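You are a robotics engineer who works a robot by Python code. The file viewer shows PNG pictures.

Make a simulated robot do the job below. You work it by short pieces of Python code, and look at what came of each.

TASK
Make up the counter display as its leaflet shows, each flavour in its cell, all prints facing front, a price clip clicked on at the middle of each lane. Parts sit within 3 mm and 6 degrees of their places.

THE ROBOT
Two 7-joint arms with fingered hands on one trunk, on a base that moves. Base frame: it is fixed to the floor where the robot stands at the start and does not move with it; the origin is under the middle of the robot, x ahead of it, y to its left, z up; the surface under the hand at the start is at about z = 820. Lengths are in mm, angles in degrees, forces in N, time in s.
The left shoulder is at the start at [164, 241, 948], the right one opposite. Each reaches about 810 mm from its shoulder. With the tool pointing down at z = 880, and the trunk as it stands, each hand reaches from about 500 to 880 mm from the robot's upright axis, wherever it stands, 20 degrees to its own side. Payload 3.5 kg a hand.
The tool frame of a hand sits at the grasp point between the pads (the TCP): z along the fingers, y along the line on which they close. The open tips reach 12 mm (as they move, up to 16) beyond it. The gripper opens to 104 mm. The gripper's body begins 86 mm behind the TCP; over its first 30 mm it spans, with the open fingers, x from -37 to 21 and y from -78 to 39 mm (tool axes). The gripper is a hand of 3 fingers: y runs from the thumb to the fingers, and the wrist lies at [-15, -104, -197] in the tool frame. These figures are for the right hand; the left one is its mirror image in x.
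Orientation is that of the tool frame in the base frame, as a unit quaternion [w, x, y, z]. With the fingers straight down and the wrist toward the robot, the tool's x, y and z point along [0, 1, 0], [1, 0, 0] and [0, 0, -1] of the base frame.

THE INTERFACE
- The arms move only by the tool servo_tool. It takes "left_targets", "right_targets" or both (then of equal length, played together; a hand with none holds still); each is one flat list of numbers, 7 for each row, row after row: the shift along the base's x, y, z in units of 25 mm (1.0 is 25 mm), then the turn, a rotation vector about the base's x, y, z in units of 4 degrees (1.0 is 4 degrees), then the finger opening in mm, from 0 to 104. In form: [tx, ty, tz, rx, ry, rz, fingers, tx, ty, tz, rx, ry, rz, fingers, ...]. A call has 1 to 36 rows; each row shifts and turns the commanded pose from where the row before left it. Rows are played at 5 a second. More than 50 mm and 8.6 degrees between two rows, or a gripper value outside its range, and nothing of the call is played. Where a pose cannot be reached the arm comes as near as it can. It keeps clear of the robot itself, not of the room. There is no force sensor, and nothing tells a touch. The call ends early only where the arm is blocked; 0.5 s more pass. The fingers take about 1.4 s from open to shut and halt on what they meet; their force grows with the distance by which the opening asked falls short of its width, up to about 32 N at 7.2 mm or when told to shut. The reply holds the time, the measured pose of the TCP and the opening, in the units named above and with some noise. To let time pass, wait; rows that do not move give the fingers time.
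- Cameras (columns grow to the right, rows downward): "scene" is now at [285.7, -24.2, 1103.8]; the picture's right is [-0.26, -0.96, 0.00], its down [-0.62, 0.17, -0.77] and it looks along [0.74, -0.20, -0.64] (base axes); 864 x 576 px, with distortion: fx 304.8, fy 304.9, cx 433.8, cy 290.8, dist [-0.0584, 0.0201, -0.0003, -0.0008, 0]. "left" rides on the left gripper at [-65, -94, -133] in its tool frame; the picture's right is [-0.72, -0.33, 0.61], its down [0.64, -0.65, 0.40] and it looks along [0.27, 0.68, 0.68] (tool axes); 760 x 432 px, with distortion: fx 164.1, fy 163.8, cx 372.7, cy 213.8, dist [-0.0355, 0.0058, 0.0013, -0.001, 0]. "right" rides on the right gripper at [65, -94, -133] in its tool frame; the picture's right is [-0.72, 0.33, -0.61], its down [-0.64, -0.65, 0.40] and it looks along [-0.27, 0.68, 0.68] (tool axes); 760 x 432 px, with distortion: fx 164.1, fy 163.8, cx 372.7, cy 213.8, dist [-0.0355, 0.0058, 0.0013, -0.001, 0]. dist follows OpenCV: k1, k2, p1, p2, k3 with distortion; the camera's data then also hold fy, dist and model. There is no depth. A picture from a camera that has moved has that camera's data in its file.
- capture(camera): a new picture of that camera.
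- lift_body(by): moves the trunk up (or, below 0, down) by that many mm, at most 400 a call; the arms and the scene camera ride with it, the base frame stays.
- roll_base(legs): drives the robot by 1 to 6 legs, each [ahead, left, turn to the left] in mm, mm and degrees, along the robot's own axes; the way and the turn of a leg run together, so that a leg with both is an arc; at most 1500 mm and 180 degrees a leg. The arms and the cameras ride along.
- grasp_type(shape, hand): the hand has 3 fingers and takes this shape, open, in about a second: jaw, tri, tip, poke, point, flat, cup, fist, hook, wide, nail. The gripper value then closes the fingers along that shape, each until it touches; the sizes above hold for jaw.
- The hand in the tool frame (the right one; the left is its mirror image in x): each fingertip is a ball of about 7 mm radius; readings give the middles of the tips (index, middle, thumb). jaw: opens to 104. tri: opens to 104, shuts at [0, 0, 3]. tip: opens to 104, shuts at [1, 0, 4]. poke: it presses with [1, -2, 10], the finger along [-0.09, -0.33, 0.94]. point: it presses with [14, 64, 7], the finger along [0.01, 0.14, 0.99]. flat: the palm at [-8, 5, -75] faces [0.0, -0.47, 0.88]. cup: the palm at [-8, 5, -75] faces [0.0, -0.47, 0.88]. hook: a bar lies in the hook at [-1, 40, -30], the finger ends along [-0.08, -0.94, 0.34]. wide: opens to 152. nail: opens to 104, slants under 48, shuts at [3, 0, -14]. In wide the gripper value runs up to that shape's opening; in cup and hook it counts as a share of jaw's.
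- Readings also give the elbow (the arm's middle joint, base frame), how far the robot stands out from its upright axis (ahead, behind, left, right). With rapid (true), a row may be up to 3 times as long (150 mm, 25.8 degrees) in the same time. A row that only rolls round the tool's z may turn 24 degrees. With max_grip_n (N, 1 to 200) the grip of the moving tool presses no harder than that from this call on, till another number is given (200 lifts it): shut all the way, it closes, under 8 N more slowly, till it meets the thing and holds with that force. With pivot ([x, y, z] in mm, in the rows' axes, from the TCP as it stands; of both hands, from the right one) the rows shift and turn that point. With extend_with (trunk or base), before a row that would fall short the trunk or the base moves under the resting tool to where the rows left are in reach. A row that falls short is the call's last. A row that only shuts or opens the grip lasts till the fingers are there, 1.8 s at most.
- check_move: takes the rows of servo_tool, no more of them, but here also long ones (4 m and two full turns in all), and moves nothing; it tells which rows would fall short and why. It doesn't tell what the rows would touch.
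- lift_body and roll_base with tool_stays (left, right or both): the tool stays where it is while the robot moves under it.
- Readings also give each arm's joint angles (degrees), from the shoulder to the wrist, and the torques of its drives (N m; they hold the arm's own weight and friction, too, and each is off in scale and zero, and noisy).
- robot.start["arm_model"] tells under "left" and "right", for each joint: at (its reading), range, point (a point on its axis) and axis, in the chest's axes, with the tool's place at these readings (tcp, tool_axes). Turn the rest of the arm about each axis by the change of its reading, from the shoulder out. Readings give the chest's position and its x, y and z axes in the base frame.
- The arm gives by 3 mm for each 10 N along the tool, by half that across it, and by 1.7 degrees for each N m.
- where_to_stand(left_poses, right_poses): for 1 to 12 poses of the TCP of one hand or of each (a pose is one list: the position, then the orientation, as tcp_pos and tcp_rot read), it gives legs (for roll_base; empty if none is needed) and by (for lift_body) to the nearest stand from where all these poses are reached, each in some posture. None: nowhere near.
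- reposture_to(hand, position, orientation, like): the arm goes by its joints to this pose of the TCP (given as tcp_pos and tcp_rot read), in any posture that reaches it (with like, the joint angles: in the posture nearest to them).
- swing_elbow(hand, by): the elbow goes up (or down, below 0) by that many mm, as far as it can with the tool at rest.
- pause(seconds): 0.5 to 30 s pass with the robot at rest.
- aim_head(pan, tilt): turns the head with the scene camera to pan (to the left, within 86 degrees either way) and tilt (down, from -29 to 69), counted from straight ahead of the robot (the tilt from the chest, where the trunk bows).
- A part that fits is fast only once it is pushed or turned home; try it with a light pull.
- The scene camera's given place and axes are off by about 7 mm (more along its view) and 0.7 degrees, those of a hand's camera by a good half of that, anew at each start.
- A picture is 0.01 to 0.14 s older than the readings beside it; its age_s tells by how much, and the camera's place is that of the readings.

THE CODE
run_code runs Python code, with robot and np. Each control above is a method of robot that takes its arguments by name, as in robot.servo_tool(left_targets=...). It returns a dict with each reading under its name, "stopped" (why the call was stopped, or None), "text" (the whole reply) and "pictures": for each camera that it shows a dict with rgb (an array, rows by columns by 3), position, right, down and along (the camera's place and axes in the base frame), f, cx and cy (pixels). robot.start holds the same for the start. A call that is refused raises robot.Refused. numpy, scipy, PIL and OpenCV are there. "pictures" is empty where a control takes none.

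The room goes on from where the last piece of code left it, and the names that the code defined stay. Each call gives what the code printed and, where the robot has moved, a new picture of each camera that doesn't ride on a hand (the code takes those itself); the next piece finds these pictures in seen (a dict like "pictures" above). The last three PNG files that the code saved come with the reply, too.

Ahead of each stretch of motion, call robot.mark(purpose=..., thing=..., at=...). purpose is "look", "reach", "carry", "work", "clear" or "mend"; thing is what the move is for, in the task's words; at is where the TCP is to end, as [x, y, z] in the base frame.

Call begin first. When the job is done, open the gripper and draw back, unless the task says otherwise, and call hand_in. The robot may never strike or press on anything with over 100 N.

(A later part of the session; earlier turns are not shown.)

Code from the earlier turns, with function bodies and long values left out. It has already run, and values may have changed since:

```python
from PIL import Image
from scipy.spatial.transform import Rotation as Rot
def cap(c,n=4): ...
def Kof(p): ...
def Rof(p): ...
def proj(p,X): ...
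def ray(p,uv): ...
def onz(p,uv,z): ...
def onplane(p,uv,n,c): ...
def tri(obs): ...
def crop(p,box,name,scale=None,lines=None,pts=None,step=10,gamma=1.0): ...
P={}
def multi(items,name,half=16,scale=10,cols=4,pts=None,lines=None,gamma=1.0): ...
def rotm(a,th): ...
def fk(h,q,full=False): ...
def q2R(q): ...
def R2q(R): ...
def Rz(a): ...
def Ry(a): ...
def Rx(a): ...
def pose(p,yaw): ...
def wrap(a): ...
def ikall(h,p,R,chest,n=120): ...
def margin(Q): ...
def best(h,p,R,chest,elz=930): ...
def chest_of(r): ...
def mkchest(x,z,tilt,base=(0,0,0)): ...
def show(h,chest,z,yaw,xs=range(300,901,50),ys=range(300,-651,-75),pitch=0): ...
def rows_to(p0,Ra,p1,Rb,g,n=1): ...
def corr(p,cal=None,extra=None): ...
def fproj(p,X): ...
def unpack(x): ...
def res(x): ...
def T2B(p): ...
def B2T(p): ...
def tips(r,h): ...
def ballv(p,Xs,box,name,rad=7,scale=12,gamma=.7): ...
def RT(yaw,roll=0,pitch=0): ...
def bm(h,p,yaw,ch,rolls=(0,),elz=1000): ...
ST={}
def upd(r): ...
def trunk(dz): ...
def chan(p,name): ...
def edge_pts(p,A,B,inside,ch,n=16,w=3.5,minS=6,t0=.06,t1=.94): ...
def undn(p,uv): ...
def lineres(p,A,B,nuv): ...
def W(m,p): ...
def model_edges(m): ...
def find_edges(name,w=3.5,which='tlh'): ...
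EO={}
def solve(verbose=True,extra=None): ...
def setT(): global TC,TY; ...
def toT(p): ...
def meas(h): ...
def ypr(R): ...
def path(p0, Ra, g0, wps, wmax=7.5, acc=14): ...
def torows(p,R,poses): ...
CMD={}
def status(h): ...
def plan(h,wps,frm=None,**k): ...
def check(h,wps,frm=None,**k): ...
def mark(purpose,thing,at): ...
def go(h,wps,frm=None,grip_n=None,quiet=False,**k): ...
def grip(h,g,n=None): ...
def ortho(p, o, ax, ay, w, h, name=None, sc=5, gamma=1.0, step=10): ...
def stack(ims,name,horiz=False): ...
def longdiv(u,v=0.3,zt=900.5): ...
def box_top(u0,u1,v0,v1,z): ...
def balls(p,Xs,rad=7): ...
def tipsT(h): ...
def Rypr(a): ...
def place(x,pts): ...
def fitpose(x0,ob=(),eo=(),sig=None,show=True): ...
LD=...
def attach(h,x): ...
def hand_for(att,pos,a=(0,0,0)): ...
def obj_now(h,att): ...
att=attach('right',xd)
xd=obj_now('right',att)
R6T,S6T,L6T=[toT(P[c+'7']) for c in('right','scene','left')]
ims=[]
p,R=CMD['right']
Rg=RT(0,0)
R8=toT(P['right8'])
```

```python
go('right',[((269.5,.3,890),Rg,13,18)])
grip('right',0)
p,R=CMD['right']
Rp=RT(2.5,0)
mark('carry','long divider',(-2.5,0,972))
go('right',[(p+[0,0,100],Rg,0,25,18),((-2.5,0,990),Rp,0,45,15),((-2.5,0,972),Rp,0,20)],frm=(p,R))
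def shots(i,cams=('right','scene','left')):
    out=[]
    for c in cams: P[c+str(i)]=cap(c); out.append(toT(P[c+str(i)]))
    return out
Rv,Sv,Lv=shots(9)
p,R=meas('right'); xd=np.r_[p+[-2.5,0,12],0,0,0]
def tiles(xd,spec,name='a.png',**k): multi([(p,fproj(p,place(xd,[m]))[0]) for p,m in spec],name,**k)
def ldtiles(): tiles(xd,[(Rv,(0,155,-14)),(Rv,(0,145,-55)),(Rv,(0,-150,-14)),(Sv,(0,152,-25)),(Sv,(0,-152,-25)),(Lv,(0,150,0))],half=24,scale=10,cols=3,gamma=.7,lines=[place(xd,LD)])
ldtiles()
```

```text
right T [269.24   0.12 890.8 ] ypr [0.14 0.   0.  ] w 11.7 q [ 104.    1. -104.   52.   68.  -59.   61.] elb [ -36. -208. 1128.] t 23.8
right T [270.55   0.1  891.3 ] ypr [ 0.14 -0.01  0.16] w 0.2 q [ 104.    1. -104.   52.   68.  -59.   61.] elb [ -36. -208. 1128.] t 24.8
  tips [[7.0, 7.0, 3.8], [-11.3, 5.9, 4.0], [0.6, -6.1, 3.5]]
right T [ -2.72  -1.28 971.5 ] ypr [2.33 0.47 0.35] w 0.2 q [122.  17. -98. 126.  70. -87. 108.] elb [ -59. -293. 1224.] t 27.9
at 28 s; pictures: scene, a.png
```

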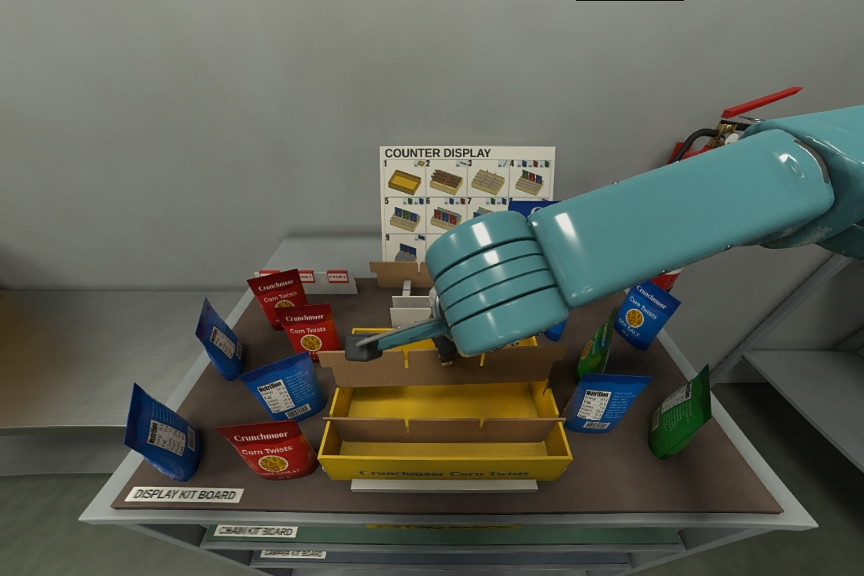

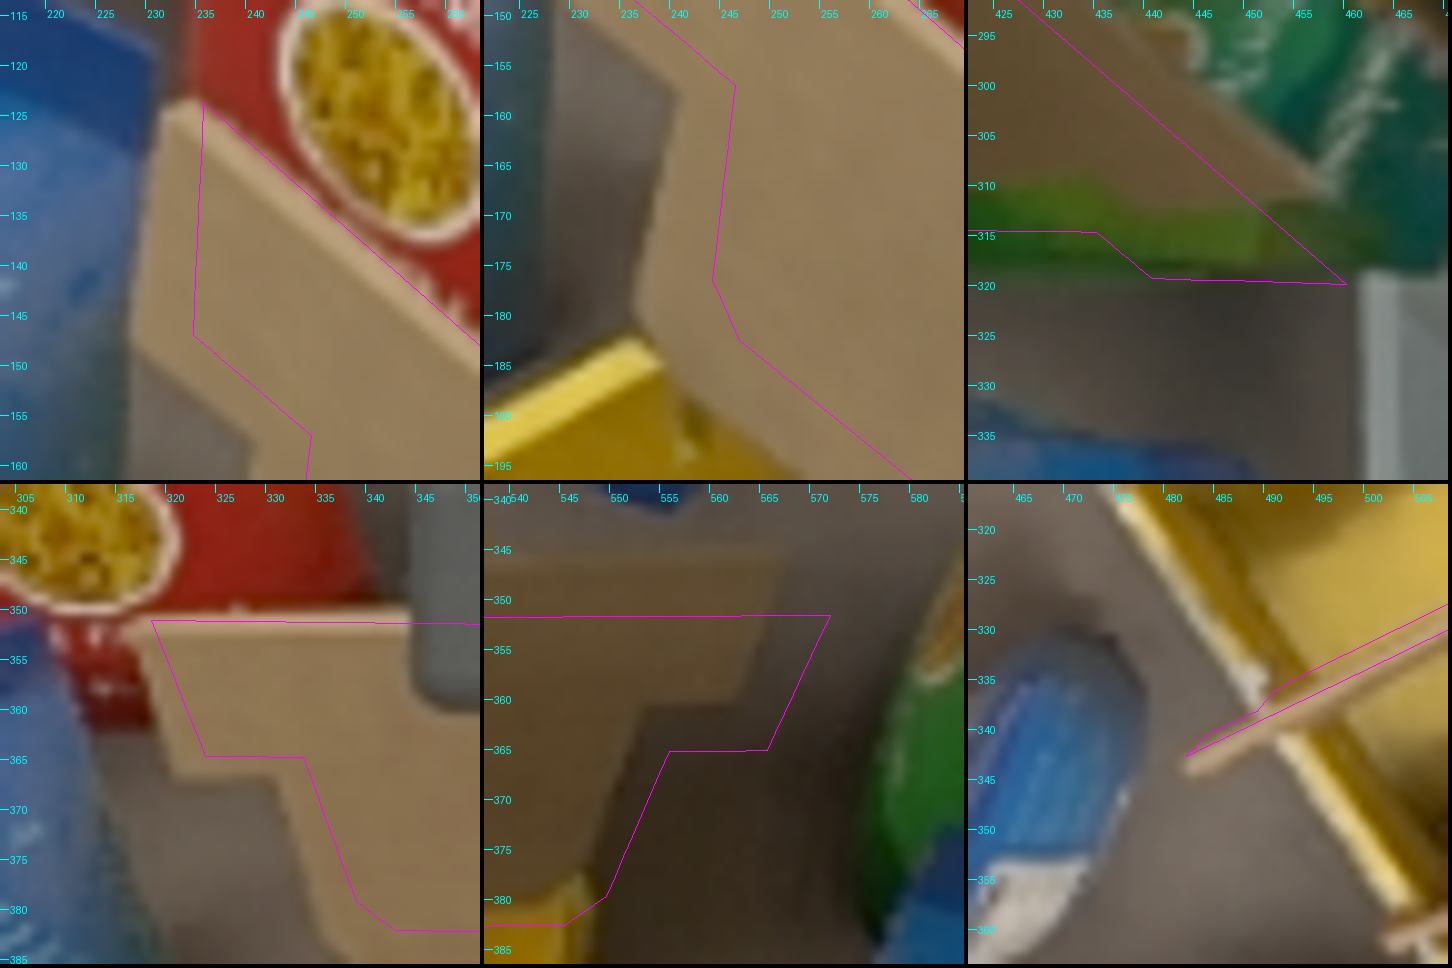

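```python
ob=[(Rv,(-1.5,158,0),(231,125)),(Rv,(1.5,158,0),(234.6,123.2)),(Rv,(-1.5,158,-28),(228.3,148)),(Rv,(-1.5,145,-28),(241,157.7)),(Rv,(-1.5,145,-61),(236.2,179.7)),(Rv,(-1.5,-158,0),(458.5,311.2)),(Rv,(-1.5,-158,-28),(439.5,312.5)),
(Sv,(-1.5,158,0),(316,353)),(Sv,(-1.5,158,-28),(320.8,367.2)),(Sv,(-1.5,145,-28),(331,367.2)),(Sv,(-1.5,-158,0),(567.7,346.3)),(Sv,(-1.5,-158,-28),(562.8,360.2)),(Sv,(-1.5,-145,-28),(553.3,360.5)),
(Lv,(0,158,0),(481.7,344))]
xd=fitpose(xd,ob); att=attach('right',xd); print(att[0])
```

```text
pose [ -1.32   0.74 982.36   2.32   0.04   5.03] +- [0.25 0.43 0.27 0.14 0.19 0.49] res [[0.0, -1.3], [-0.3, -0.3], [-0.1, 0.1], [-0.2, 0.4], [0.7, -0.7], [0.2, -0.4], [0.5, 0.3], [0.8, 0.2], [1.0, 1.0], [0.8, 0.8], [-0.1, -0.6], [-0.5, 0.6], [-0.6, 0.7], [0.2, -0.4]] []
[  2.06   1.42 -10.86]
at 28 s; pictures: none, as the robot has not moved
```

```python
def insert_long(u):
    mark('work','long divider',hand_for(att,(u,0,904))[0])
    go('right',[(*hand_for(att,(u,0,979)),0,8,3),(*hand_for(att,(u,0,940)),0,14,3),(*hand_for(att,(u,0,904)),0,8)])
    xd=obj_now('right',att);print(xd, ST['right_joint torques'])
    return xd
xd=insert_long(-5.3)
Rv,Sv,Lv=shots(10)
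xd=np.array([-5,0,905.5,0,0,0]); ldtiles()
```

```text
right T [ -3.85  -1.84 893.2 ] ypr [ 0.14  0.26 -4.94] w 0.2 q [ 115.   12. -109.  129.   53.  -90.  122.] elb [ -39. -267. 1182.] t 30.1
[ -3.38   0.16 904.15   0.09  -0.17  -0.25] [11.5, 0.9, 5.38, -0.42, -0.55, -0.29, 0.11]
at 30 s; pictures: scene, a.png
```

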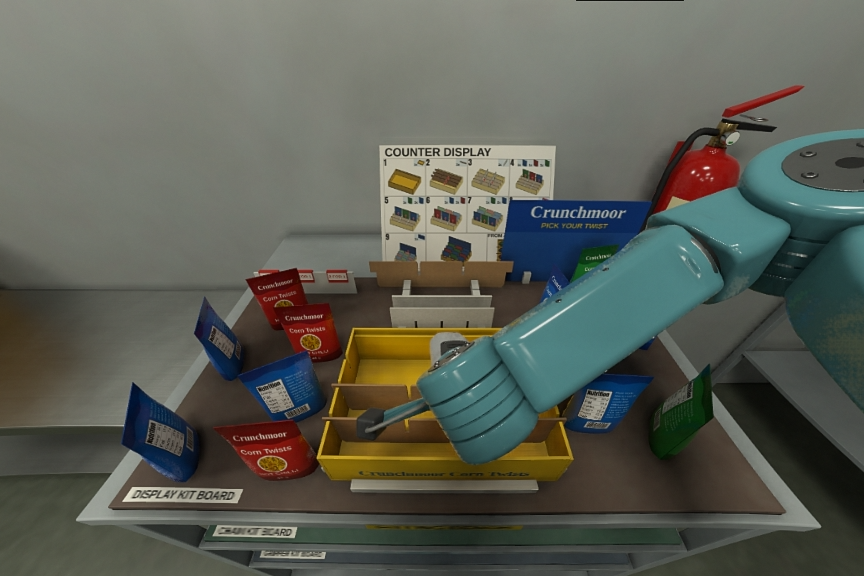

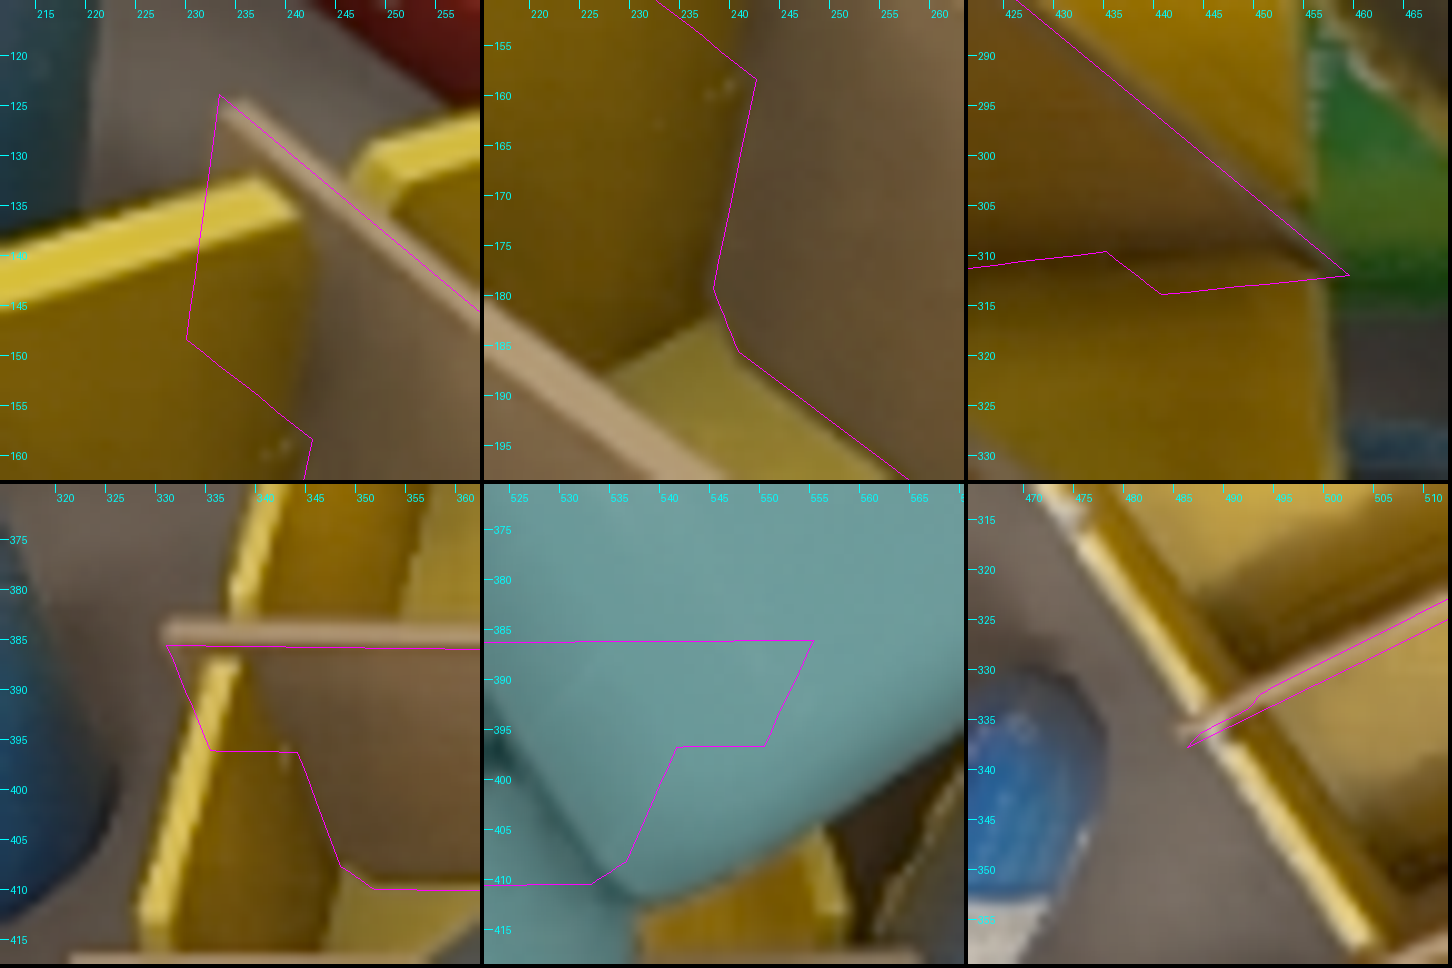

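```python
p,R=CMD['right']
Rg=RT(0,14)
mark('clear','long divider',p+[0,0,50])
grip('right',15)
wp=[(p+[0,0,55],R,15,25,22),((304,.3,950),Rg,15,45,25),((304,.3,890),Rg,15,18)]
if check('right',wp+[((304,.3,990),Rg,15,18),((44,0,990),Rg,15,45),((44,0,890),Rg,15,45)],frm=(p,R)):
    mark('reach','long divider',(304,.3,890))
    go('right',wp,frm=(p,R))
    grip('right',0)
    p,R=CMD['right']
    Rp=RT(0.5,14)
    mark('carry','long divider',(45,0,972))
    go('right',[(p+[0,0,100],Rg,0,25,18),((45,0,990),Rp,0,45,15),((45,0,972),Rp,0,20)],frm=(p,R))
    Rv,Sv,Lv=shots(11)
    p,R=meas('right'); xd=np.r_[p+[-1,0,11],0,0,0]; ldtiles()
```

```text
right T [ -3.85  -1.84 893.4 ] ypr [ 0.23  0.25 -4.94] w 15.7 q [ 115.   12. -109.  129.   53.  -89.  122.] elb [ -39. -267. 1182.] t 31.4
  tips [[6.5, 14.8, 3.1], [-9.6, 14.4, 3.9], [0.4, -14.8, 3.1]]
29 rows: every row is in reach
right T [305.48  -0.54 891.2 ] ypr [ 0.21 13.71 -0.37] w 15.9 q [ 99.   2. -96.  40.  76. -48.  50.] elb [ -35. -210. 1108.] t 34.7
right T [305.75  -0.3  890.9 ] ypr [ 0.26 13.76 -0.13] w 0.0 q [ 99.   2. -96.  40.  76. -48.  50.] elb [ -35. -210. 1108.] t 36.2
  tips [[6.2, 5.2, 3.1], [-13.7, 5.1, 4.6], [-0.1, -7.0, 2.3]]
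right T [ 45.07   0.7  972.9 ] ypr [ 0.6  13.77 -0.17] w 0.0 q [ 119.   26. -100.  123.   62.  -74.  108.] elb [ -67. -338. 1204.] t 39.3
at 39 s; pictures: scene, a.png
```

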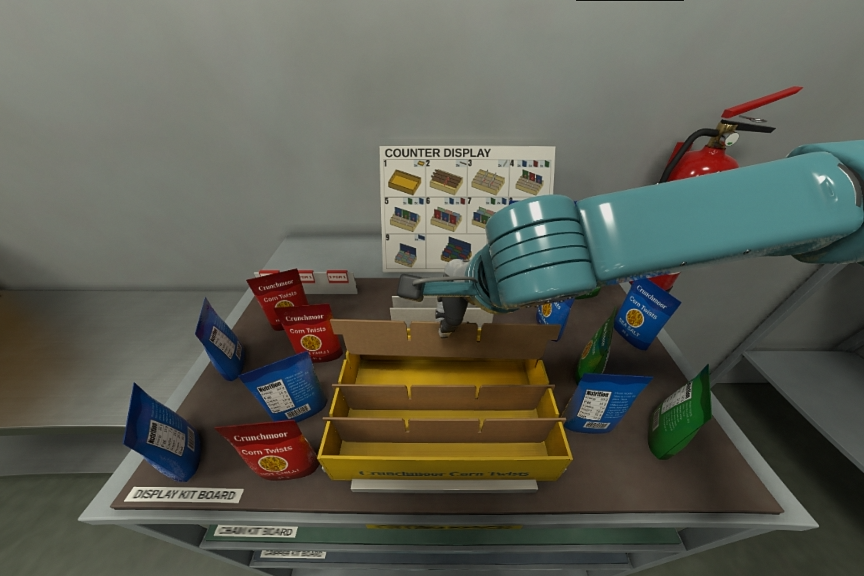

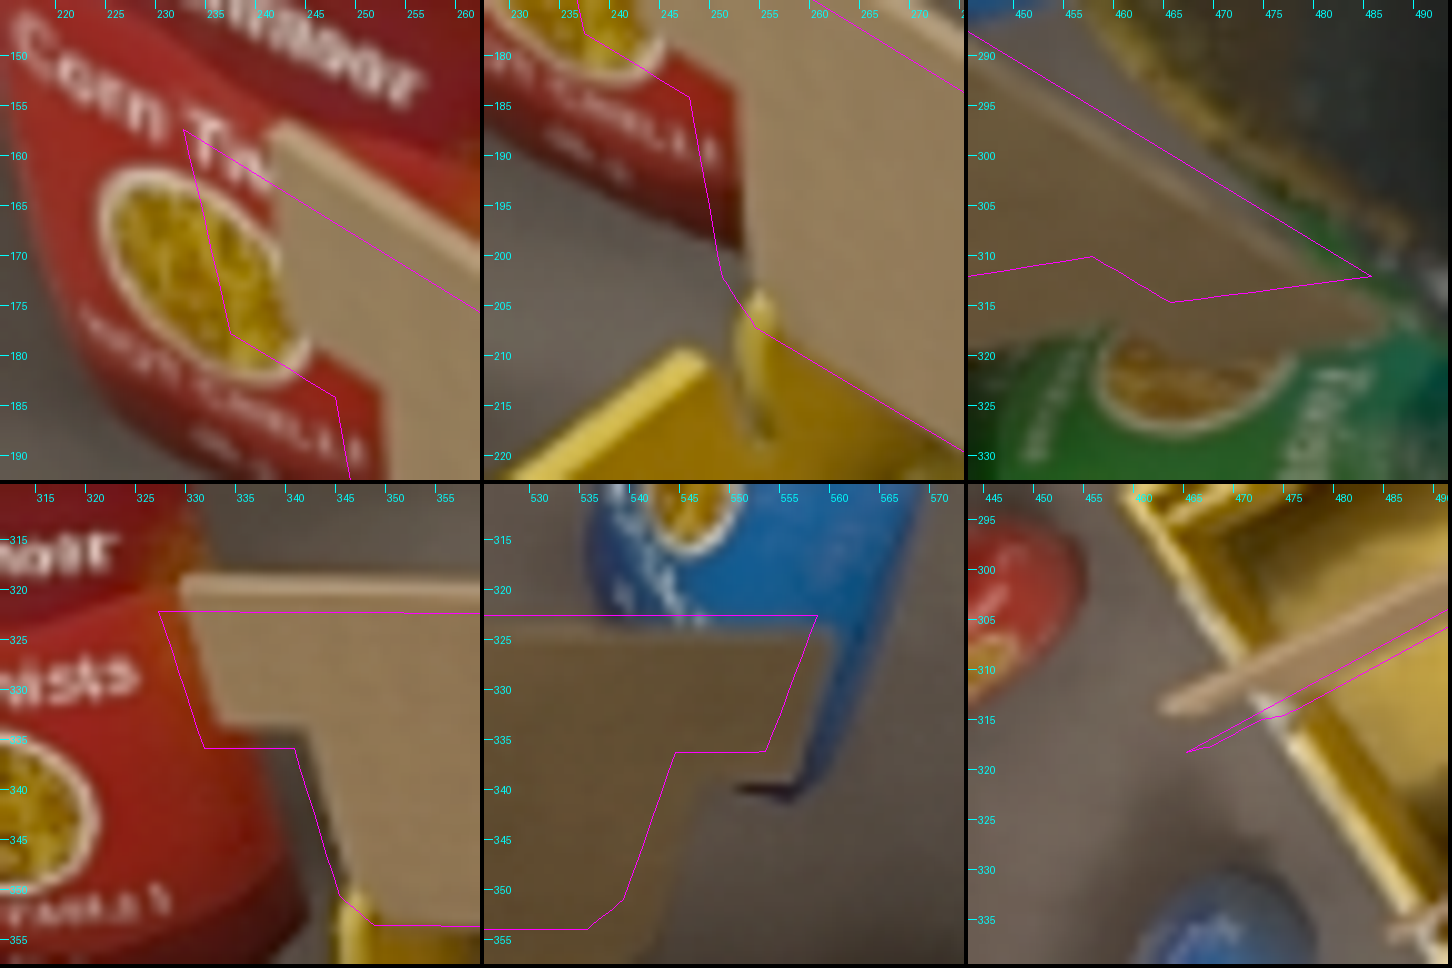

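```python
ob=[(Rv,(-1.5,158,0),(241,158.5)),(Rv,(1.5,158,0),(243.5,156.3)),(Rv,(-1.5,145,-28),(252.7,183.2)),(Rv,(-1.5,-158,0),(487.3,317.8)),(Rv,(-1.5,-158,-28),(466,320.7)),(Rv,(-1.5,-145,-28),(458,316.5)),
(Sv,(-1.5,158,0),(329.3,320.6)),(Sv,(-1.5,158,-28),(333.2,333.8)),(Sv,(-1.5,145,-28),(342.2,334)),(Sv,(-1.5,-158,0),(560.8,325.5)),(Sv,(-1.5,-158,-28),(556.3,339)),(Sv,(-1.5,-145,-28),(547.3,339.3)),
(Lv,(0,158,0),(462.3,314))]
xd=fitpose(xd,ob); att=attach('right',xd); print(att[0])
assert abs(xd[3])<5 and abs(xd[4])<1.5 and abs(xd[5])<7
xd=insert_long(43.8)
Rv,Sv,Lv=shots(12)
xd=np.array([44,0,905.5,0,0,0]); ldtiles()
```

```text
pose [ 44.79   0.68 982.41  -2.55  -0.87   2.17] +- [0.28 0.48 0.25 0.15 0.2  0.82] res [[-0.4, -1.1], [-0.2, 0.0], [0.7, 0.6], [-0.1, 0.0], [0.8, 0.3], [0.6, -0.6], [0.3, -0.5], [0.8, 0.4], [0.5, 0.5], [-0.5, 0.0], [-0.8, 0.8], [-1.1, 0.3], [0.8, 0.0]] []
[ 2.25 -0.26 -9.24]
right T [ 45.55   0.86 894.2 ] ypr [ 3.49 14.73 -2.36] w 0.0 q [ 109.   26. -107.  125.   45.  -70.  113.] elb [ -56. -338. 1151.] t 41.5
[ 44.93   0.66 903.69  -0.21   0.22   0.11] [11.86, 0.84, 5.74, -0.04, -0.56, 0.0, 0.05]
at 42 s; pictures: scene, a.png
```

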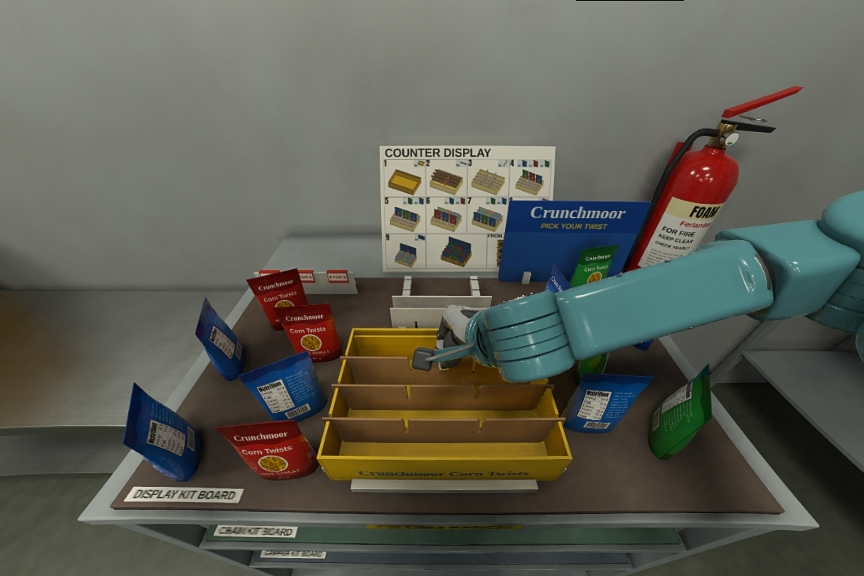

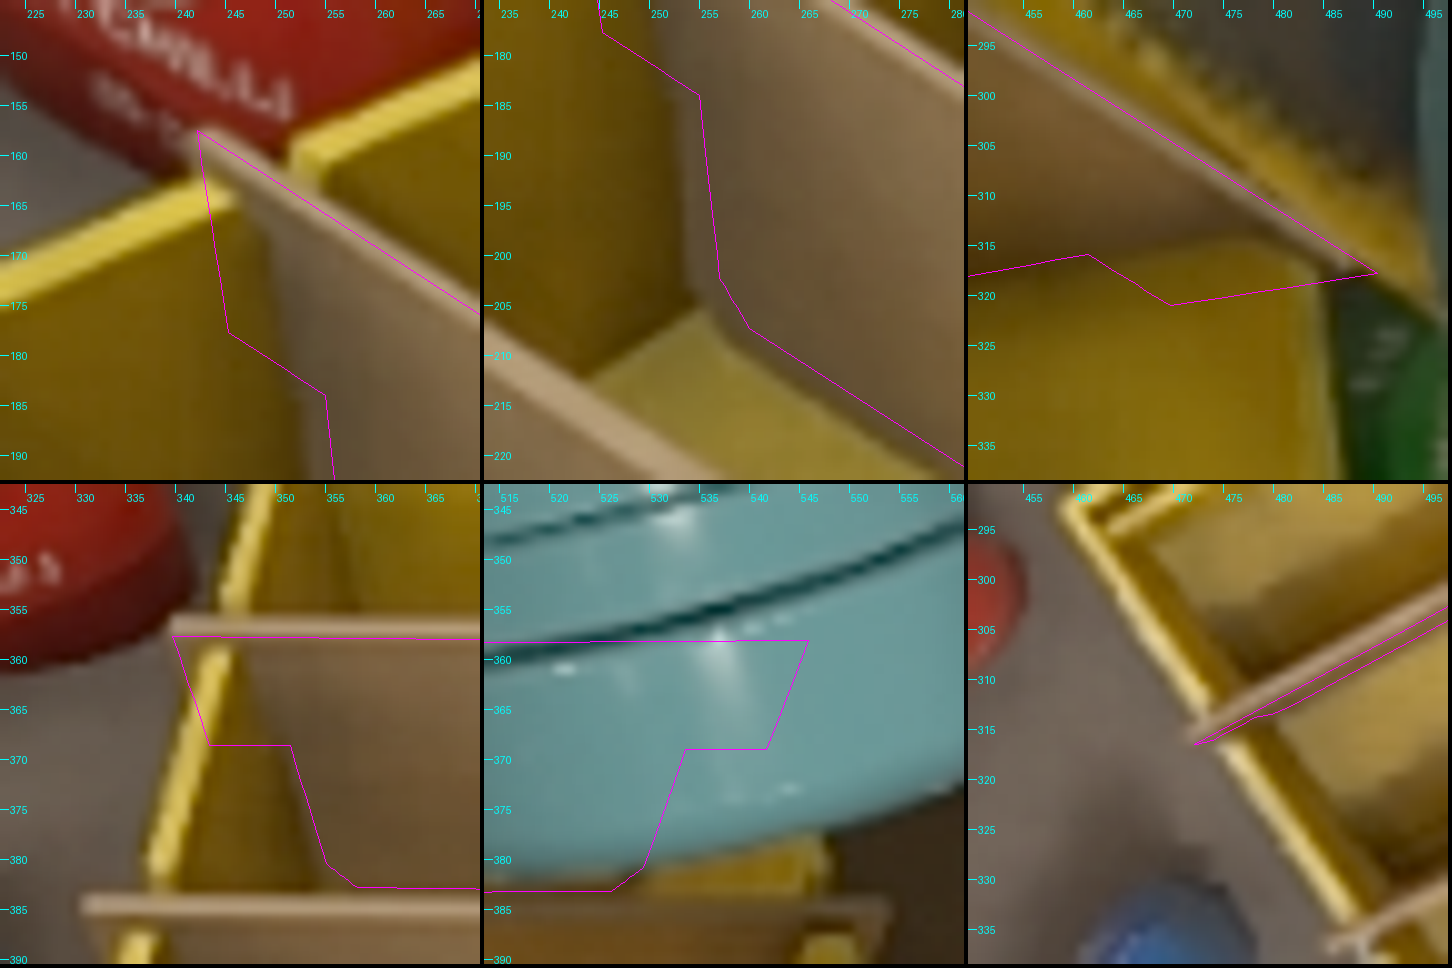

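```python
p,R=CMD['right']
Rg=RT(0,0); Rp=RT(91,0)
mark('clear','long divider',p+[0,0,50])
grip('right',15)
wp=[(p+[0,0,50],R,14,25,22),((159.5,-21.5,944),Rg,13,45,22),((159.5,-21.5,890),Rg,13,18)]
wp2=[((159.5,-21.5,990),Rg,0,25,18),((17,49,990),Rp,0,45,15),((17,49,972),Rp,0,20)]
if check('right',wp+wp2+[((17,49,893),Rp,0,20)],frm=(p,R)):
    mark('reach','short divider',wp[-1][0])
    go('right',wp,frm=(p,R))
    grip('right',0)
    mark('carry','short divider',wp2[-1][0])
    go('right',wp2,frm=CMD['right'])
    Rv,Sv,Lv=shots(13)
    SD=np.array([(-1.5,a,b) for a,b in [(95,0),(95,-62),(91,-68),(-91,-68),(-95,-62),(-95,0),(95,0)]])
    SDs=[np.array([(-1.5,a,-34),(-1.5,a,-68)]) for a in(-49,0,49)]
    p,R=meas('right'); xd=np.r_[p+[-22,0,10],90,0,0]
    ls=[place(xd,SD)]+[place(xd,s) for s in SDs]
    crop(Rv,(200,100,520,380),'a.png',scale=4,lines=ls,gamma=.8)
    stack([Image.open('a.png')],'a.png')
    tiles(xd,[(Sv,(0,95,-20)),(Sv,(0,-95,-20)),(Lv,(0,95,-20)),(Lv,(0,-95,-20))],'b.png',half=30,scale=9,cols=2,lines=ls,gamma=.8)
```

```text
right T [ 45.58   0.67 894.3 ] ypr [ 3.49 14.73 -2.36] w 17.3 q [ 109.   26. -107.  125.   45.  -70.  113.] elb [ -56. -338. 1151.] t 42.9
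  tips [[5.9, 13.7, 3.2], [-11.3, 15.2, 4.5], [-0.4, -16.0, 2.7]]
30 rows: every row is in reach
right T [161.19 -21.44 890.9 ] ypr [ 0.14 -0.09  0.08] w 15.3 q [ 112.   16. -110.   94.   60.  -67.   88.] elb [ -38. -287. 1164.] t 45.1
right T [160.46 -21.34 890.5 ] ypr [ 0.14 -0.09  0.08] w 1.0 q [ 112.   16. -110.   94.   60.  -67.   88.] elb [ -38. -287. 1164.] t 46.5
  tips [[5.7, 5.1, 2.7], [-11.7, 6.3, 3.6], [0.1, -6.5, 1.8]]
right T [ 16.41  48.67 973.1 ] ypr [91.01  0.01 -0.11] w 0.0 q [108.  23. -89. 101. 106. -56. -15.] elb [ -51. -322. 1156.] t 50.5
at 50 s; pictures: scene, a.png, b.png
```

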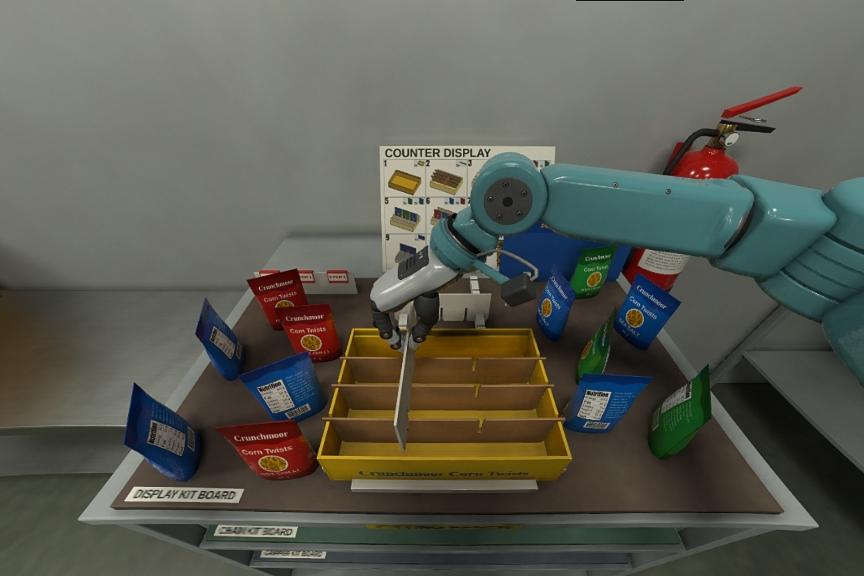

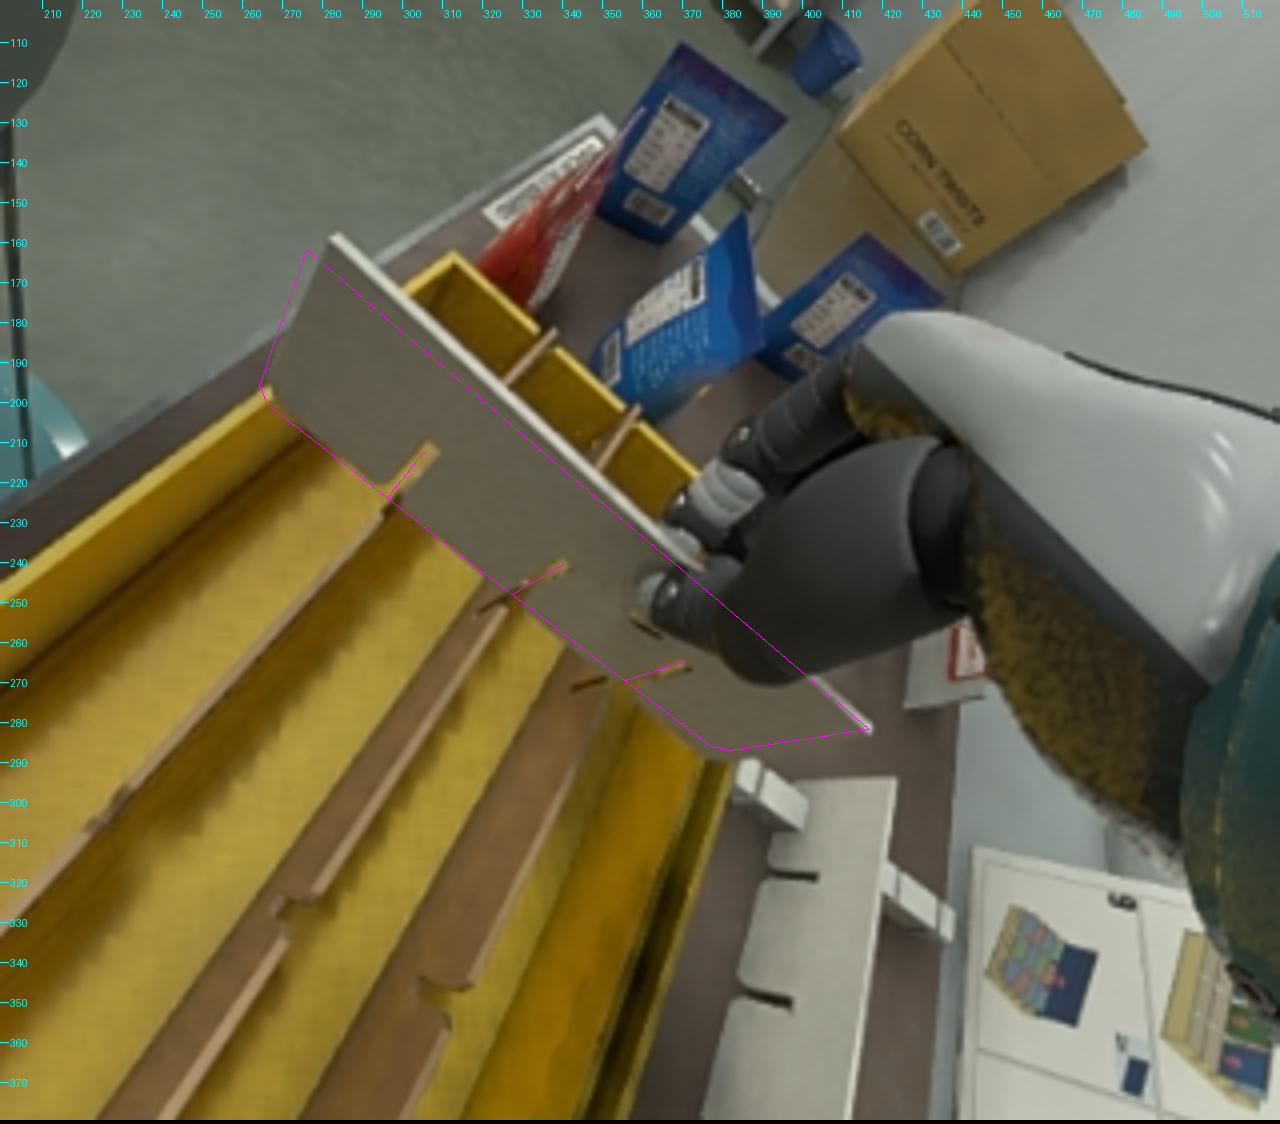

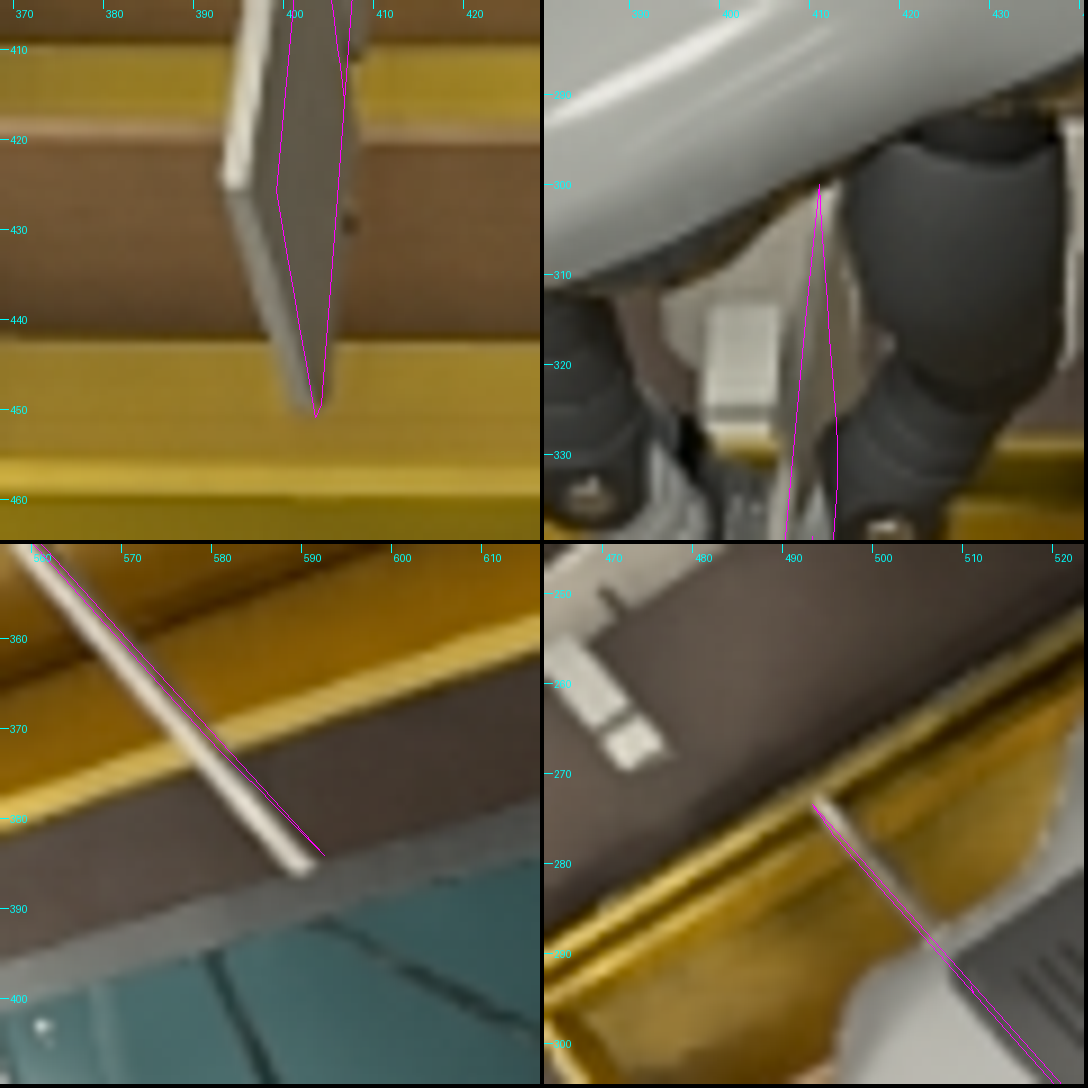

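```python
multi([(Rv,(283,160)),(Rv,(270,200)),(Rv,(303,217)),(Rv,(412,280)),(Rv,(380,284)),(Rv,(333,246))],'a.png',half=20,scale=12,cols=3,gamma=.8)
LDfull=[place(np.array([u,0,905.5,0,0,0]),LD) for u in(-54,-5,44)]
stack([ortho(p,(0,0,905.5),(0,1,0),(1,0,0),(170,-170),(-110,110),sc=3) for p in(Sv,Rv)],'b.png')
```

```text
at 50 s; pictures: a.png, b.png
```

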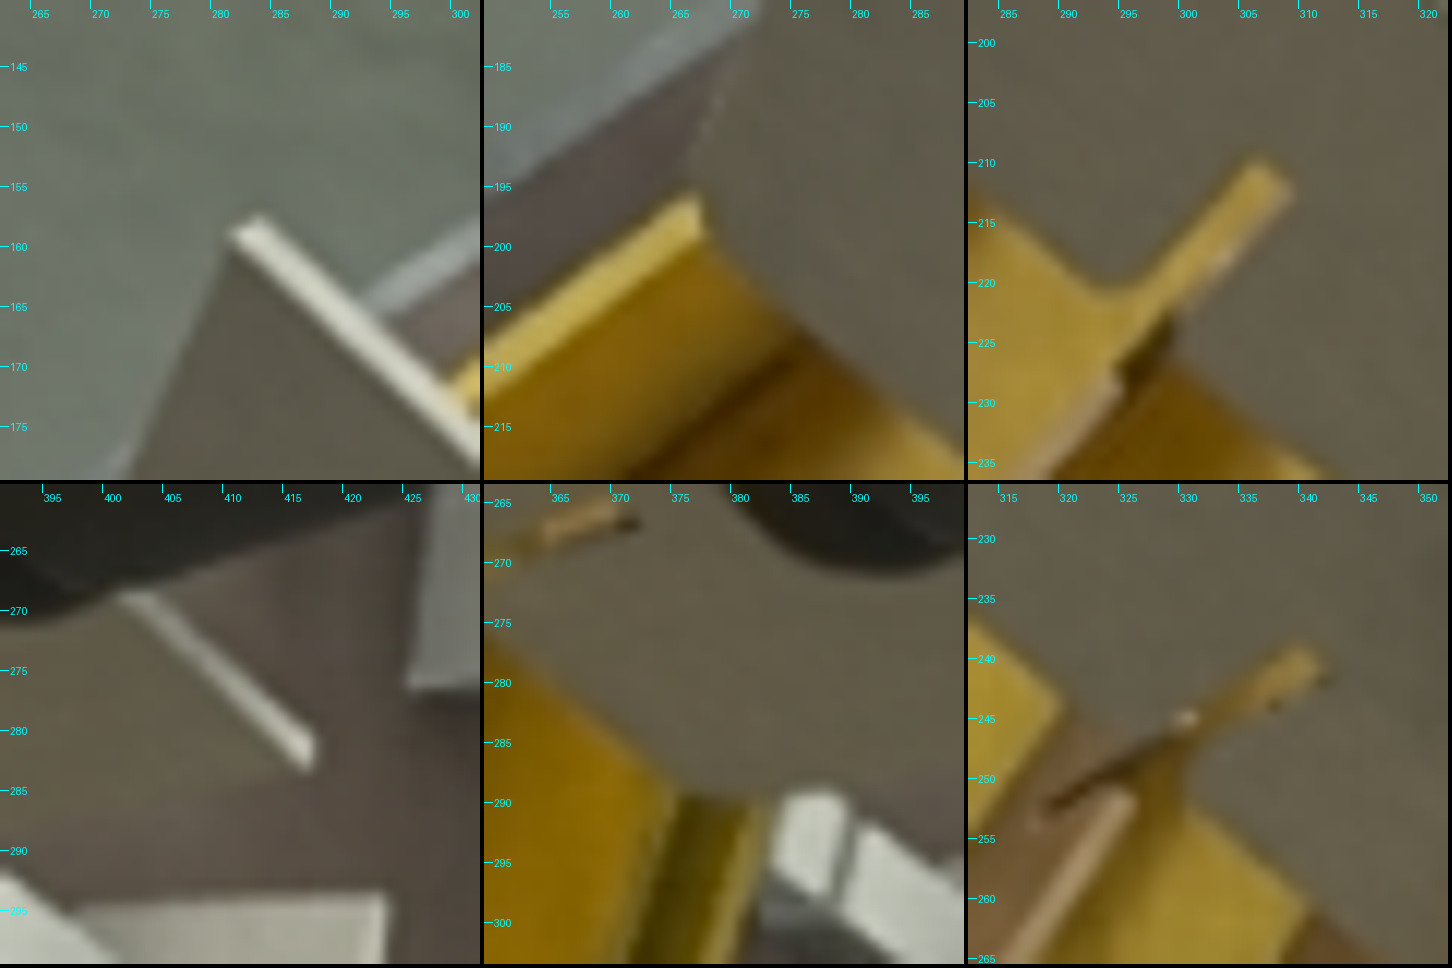

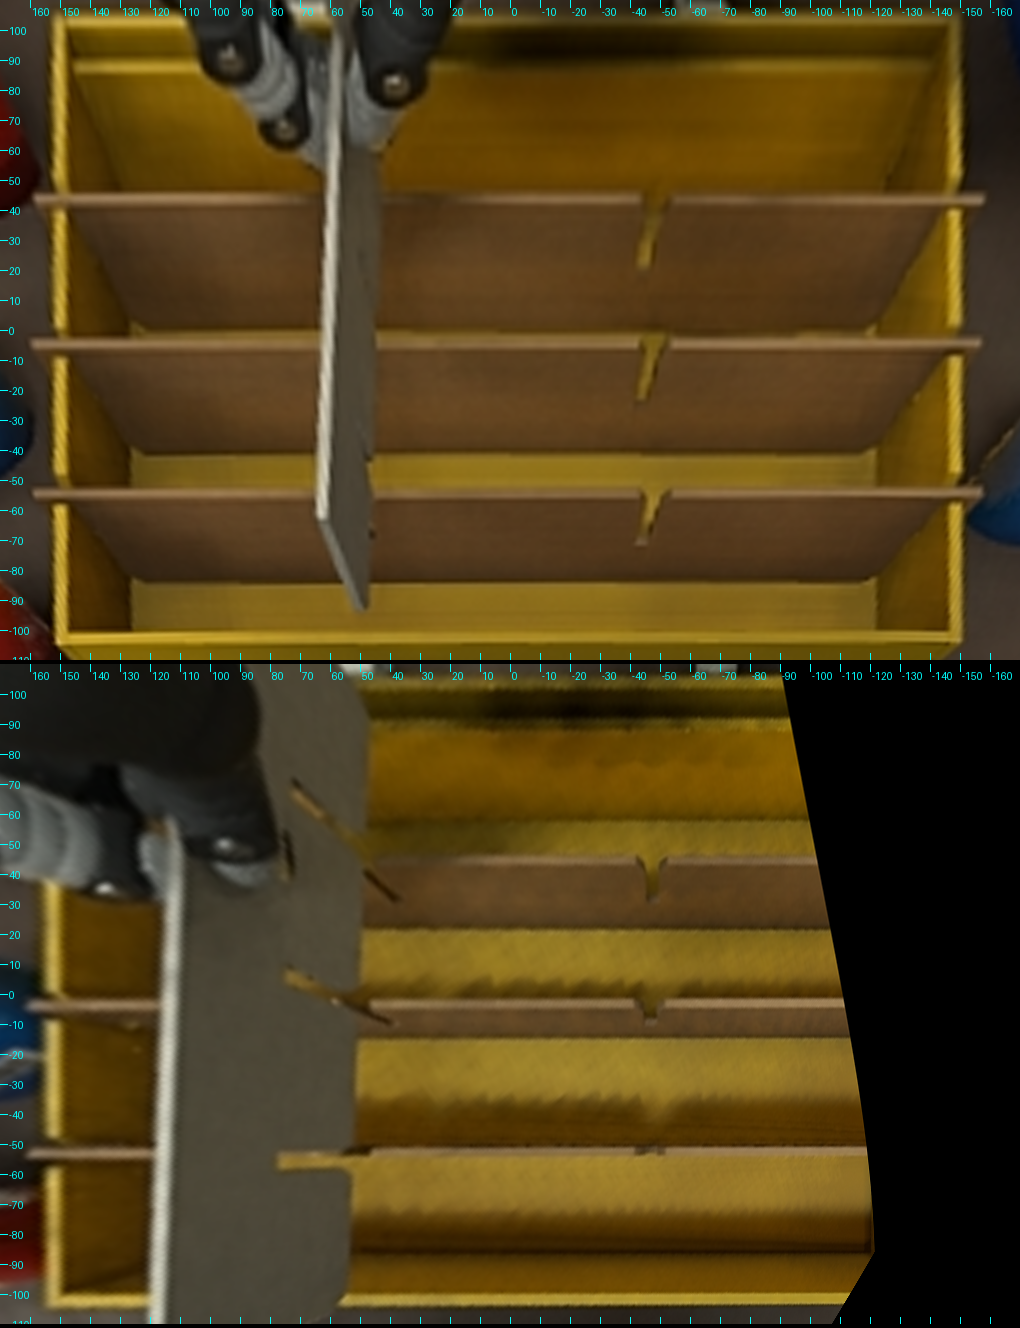

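```python
for n in ['right5','right9','right13','scene13','right11']: EO[n]=find_edges(n,3.5,'tl' if n!='right13' else 't')
print({k:len(v[0]) for k,v in EO['right13'].items()})
solve(); setT()
Rv,Sv,Lv=[toT(P[c+'13']) for c in('right','scene','left')]
ob=[(Rv,(-1.5,95,0),(281.3,159)),(Rv,(1.5,95,0),(284.2,157.2)),(Rv,(-1.5,-95,0),(417.3,283.6)),(Rv,(1.5,-95,0),(418,280.7)),(Rv,(-1.5,49,-34),(308.2,210.8)),(Rv,(-1.5,0,-34),(341.3,240)),(Rv,(-1.5,-49,-34),(371.5,265.7)),(Rv,(-1.5,95,-62),(267,194.5)),
(Sv,(0,95,0),(394.6,425.7)),(Sv,(0,95,-63),(402.5,450.3)),(Sv,(-1.5,-95,0),(412.7,299.7)),(Lv,(0,95,0),(590.5,386.2)),(Lv,(0,-95,0),(493.8,272.3))]
p,R=meas('right'); xd=fitpose(np.r_[p+[-22,0,10],90,0,0],ob); att=attach('right',xd); print(att[0])
stack([ortho(p,(0,0,905.5),(0,1,0),(1,0,0),(170,-170),(-110,110),sc=3) for p in(Sv,Rv)],'b.png')
```

```text
{'topFLFR': 10, 'topBRBL': 7, 'topBLFL': 10}
scene [-2.76  7.17 -9.56 -0.27 -0.48 -0.06] +- [0.85 1.33 1.21 0.07 0.09 0.08]
left [-1.01  0.23  7.84 -0.21 -0.18  0.18] +- [1.25 1.17 1.42 0.09 0.12 0.11]
right [ 0.92 -1.88 -8.6  -0.08 -0.05  0.04] +- [1.03 0.8  1.23 0.09 0.07 0.08]
{'tx': (466.15, 0.59), 'ty': (-199.61, 0.59), 'tyaw': (-8.0, 0.1), 'hu': (104.98, 0.17), 'hv': (151.17, 0.22), 'tz': (906.51, 1.6), 'z0': (836.0, 1.0), 'lu': (525.36, 1.01), 'lv1': (146.69, 0.35), 'lv2': (-273.92, 0.63), 'lz': (1085.51, 1.67), 'lu0': (371.7, 2.41), 'lyaw': (-0.01, 0.13), 'hu_': (333.37, 0.67), 'hv1': (-135.43, 0.35), 'hv2': (-426.88, 0.94), 'hz': (1032.3, 1.64), 'hu0': (328.73, 1.1), 'hyaw': (0.17, 0.16)}
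scene0 [-0.16 -0.1   0.06  0.01 -0.    0.01] {'topFRBR': 0.0, 'topBRBL': -0.1, 'verFR': -0.1, 'lT': -0.1, 'lL': -0.1, 'lR': 0.1, 'hT': 0.0, 'hL': 0.1, 'hR': 0.1}
left0 [-0.19 -0.2   0.02 -0.01 -0.03 -0.06] {'topFLFR': -0.0, 'topBRBL': -0.2, 'verFL': 0.0, 'verBL': -0.1, 'lT': -0.0, 'lL': -0.0, 'hL': 0.0}
right0 [ 0.05 -0.25  0.2   0.04  0.04  0.  ] {'topFRBR': 0.0, 'topBRBL': -0.0, 'topBLFL': 0.0, 'lT': 0.0, 'lL': 0.0, 'lR': -0.0, 'hL': -0.1}
scene1 [-0.02  0.05  0.02 -0.   -0.01  0.01] {'topFRBR': 0.0, 'topBRBL': 0.0, 'topBLFL': 0.0, 'verFR': -0.0, 'lT': 0.0, 'lL': -0.0, 'lR': 0.1, 'hT': -0.0, 'hL': -0.0, 'hR': -0.0}
left1 [-0.13  0.12 -0.1  -0.06  0.05  0.05] {'topFLFR': 0.1, 'topFRBR': -0.7, 'topBRBL': 0.2, 'verFL': 0.2, 'verBL': -0.2, 'lT': -0.0, 'lL': 0.1, 'lR': -0.0, 'hT': 0.0, 'hL': 0.0}
right1 [ 0.05  0.1   0.07 -0.02  0.08 -0.06] {'topFRBR': 0.1, 'topBRBL': 0.1, 'topBLFL': 0.1, 'lT': 0.0, 'lL': 0.1, 'hT': 0.2, 'hL': -0.1}
scene2 [-0.15 -0.14  0.19  0.01 -0.01  0.02] {'topFRBR': 0.0, 'topBRBL': -0.1, 'topBLFL': -0.0, 'verFL': -0.0, 'verFR': -0.0, 'lT': -0.2, 'lL': 0.0, 'lR': 0.1, 'hT': -0.0, 'hL': -0.0, 'hR': -0.1}
left2 [ 0.28  0.09  0.2   0.04 -0.04  0.03] {'topFLFR': 0.0, 'topFRBR': 0.0, 'topBRBL': 0.4, 'topBLFL': 0.0, 'lT': 0.1, 'lL': -0.0, 'lR': 0.1, 'hT': -0.1, 'hL': 0.1, 'hR': -0.2}
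right2 [ 0.04  0.08  0.01  0.03 -0.05 -0.  ] {'topFLFR': 0.1, 'topBRBL': 0.3, 'topBLFL': -0.2, 'verFR': 0.0, 'verBR': 0.8, 'lT': -0.0, 'lL': -0.1, 'lR': -0.0, 'hT': -0.1, 'hL': 0.1, 'hR': 0.3}
right5 [ 0.21 -0.1   0.12 -0.02  0.    0.05] {'topFRBR': -0.0, 'topBRBL': -0.1, 'topBLFL': 0.1, 'verFL': -0.0, 'verFR': -0.0, 'lT': -0.1, 'lL': 0.0, 'lR': 0.0}
right9 [-0.12 -0.4  -0.26  0.07 -0.02 -0.02] {'topFLFR': 0.0, 'topFRBR': -0.1, 'topBRBL': 0.0, 'topBLFL': -0.1, 'lT': 0.1, 'lL': -0.0, 'lR': -0.1}
right13 [-0.06 -0.02 -0.23 -0.07 -0.01  0.03] {'topFLFR': -0.0, 'topBRBL': -0.1, 'topBLFL': 0.0}
scene13 [ 0.3   0.26 -0.3  -0.02  0.01 -0.04] {'topFRBR': 0.1, 'topBRBL': 0.1, 'topBLFL': 0.1, 'verFL': 0.0, 'verFR': 0.2, 'lT': 0.2, 'lL': -0.1, 'lR': -0.2}
right11 [-0.14  0.52 -0.04 -0.03 -0.06  0.02] {'topFLFR': -0.0, 'topFRBR': 0.2, 'topBRBL': 0.1, 'topBLFL': 0.0, 'lT': 0.0, 'lL': 0.1, 'lR': -0.1}
pose [ -6.05  47.44 984.94  87.89   0.11   2.79] +- [0.21 0.24 0.3  0.15 0.21 0.43] res [[0.7, -0.0], [0.3, 0.6], [0.3, -1.0], [-0.0, -0.4], [-0.3, 0.1], [0.2, -0.1], [-0.1, -0.1], [0.1, -0.1], [0.3, -0.4], [0.0, 0.7], [1.2, -0.1], [0.3, -0.3], [1.1, 0.7]] []
[ 23.91   1.63 -11.83]
at 50 s; pictures: b.png
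```

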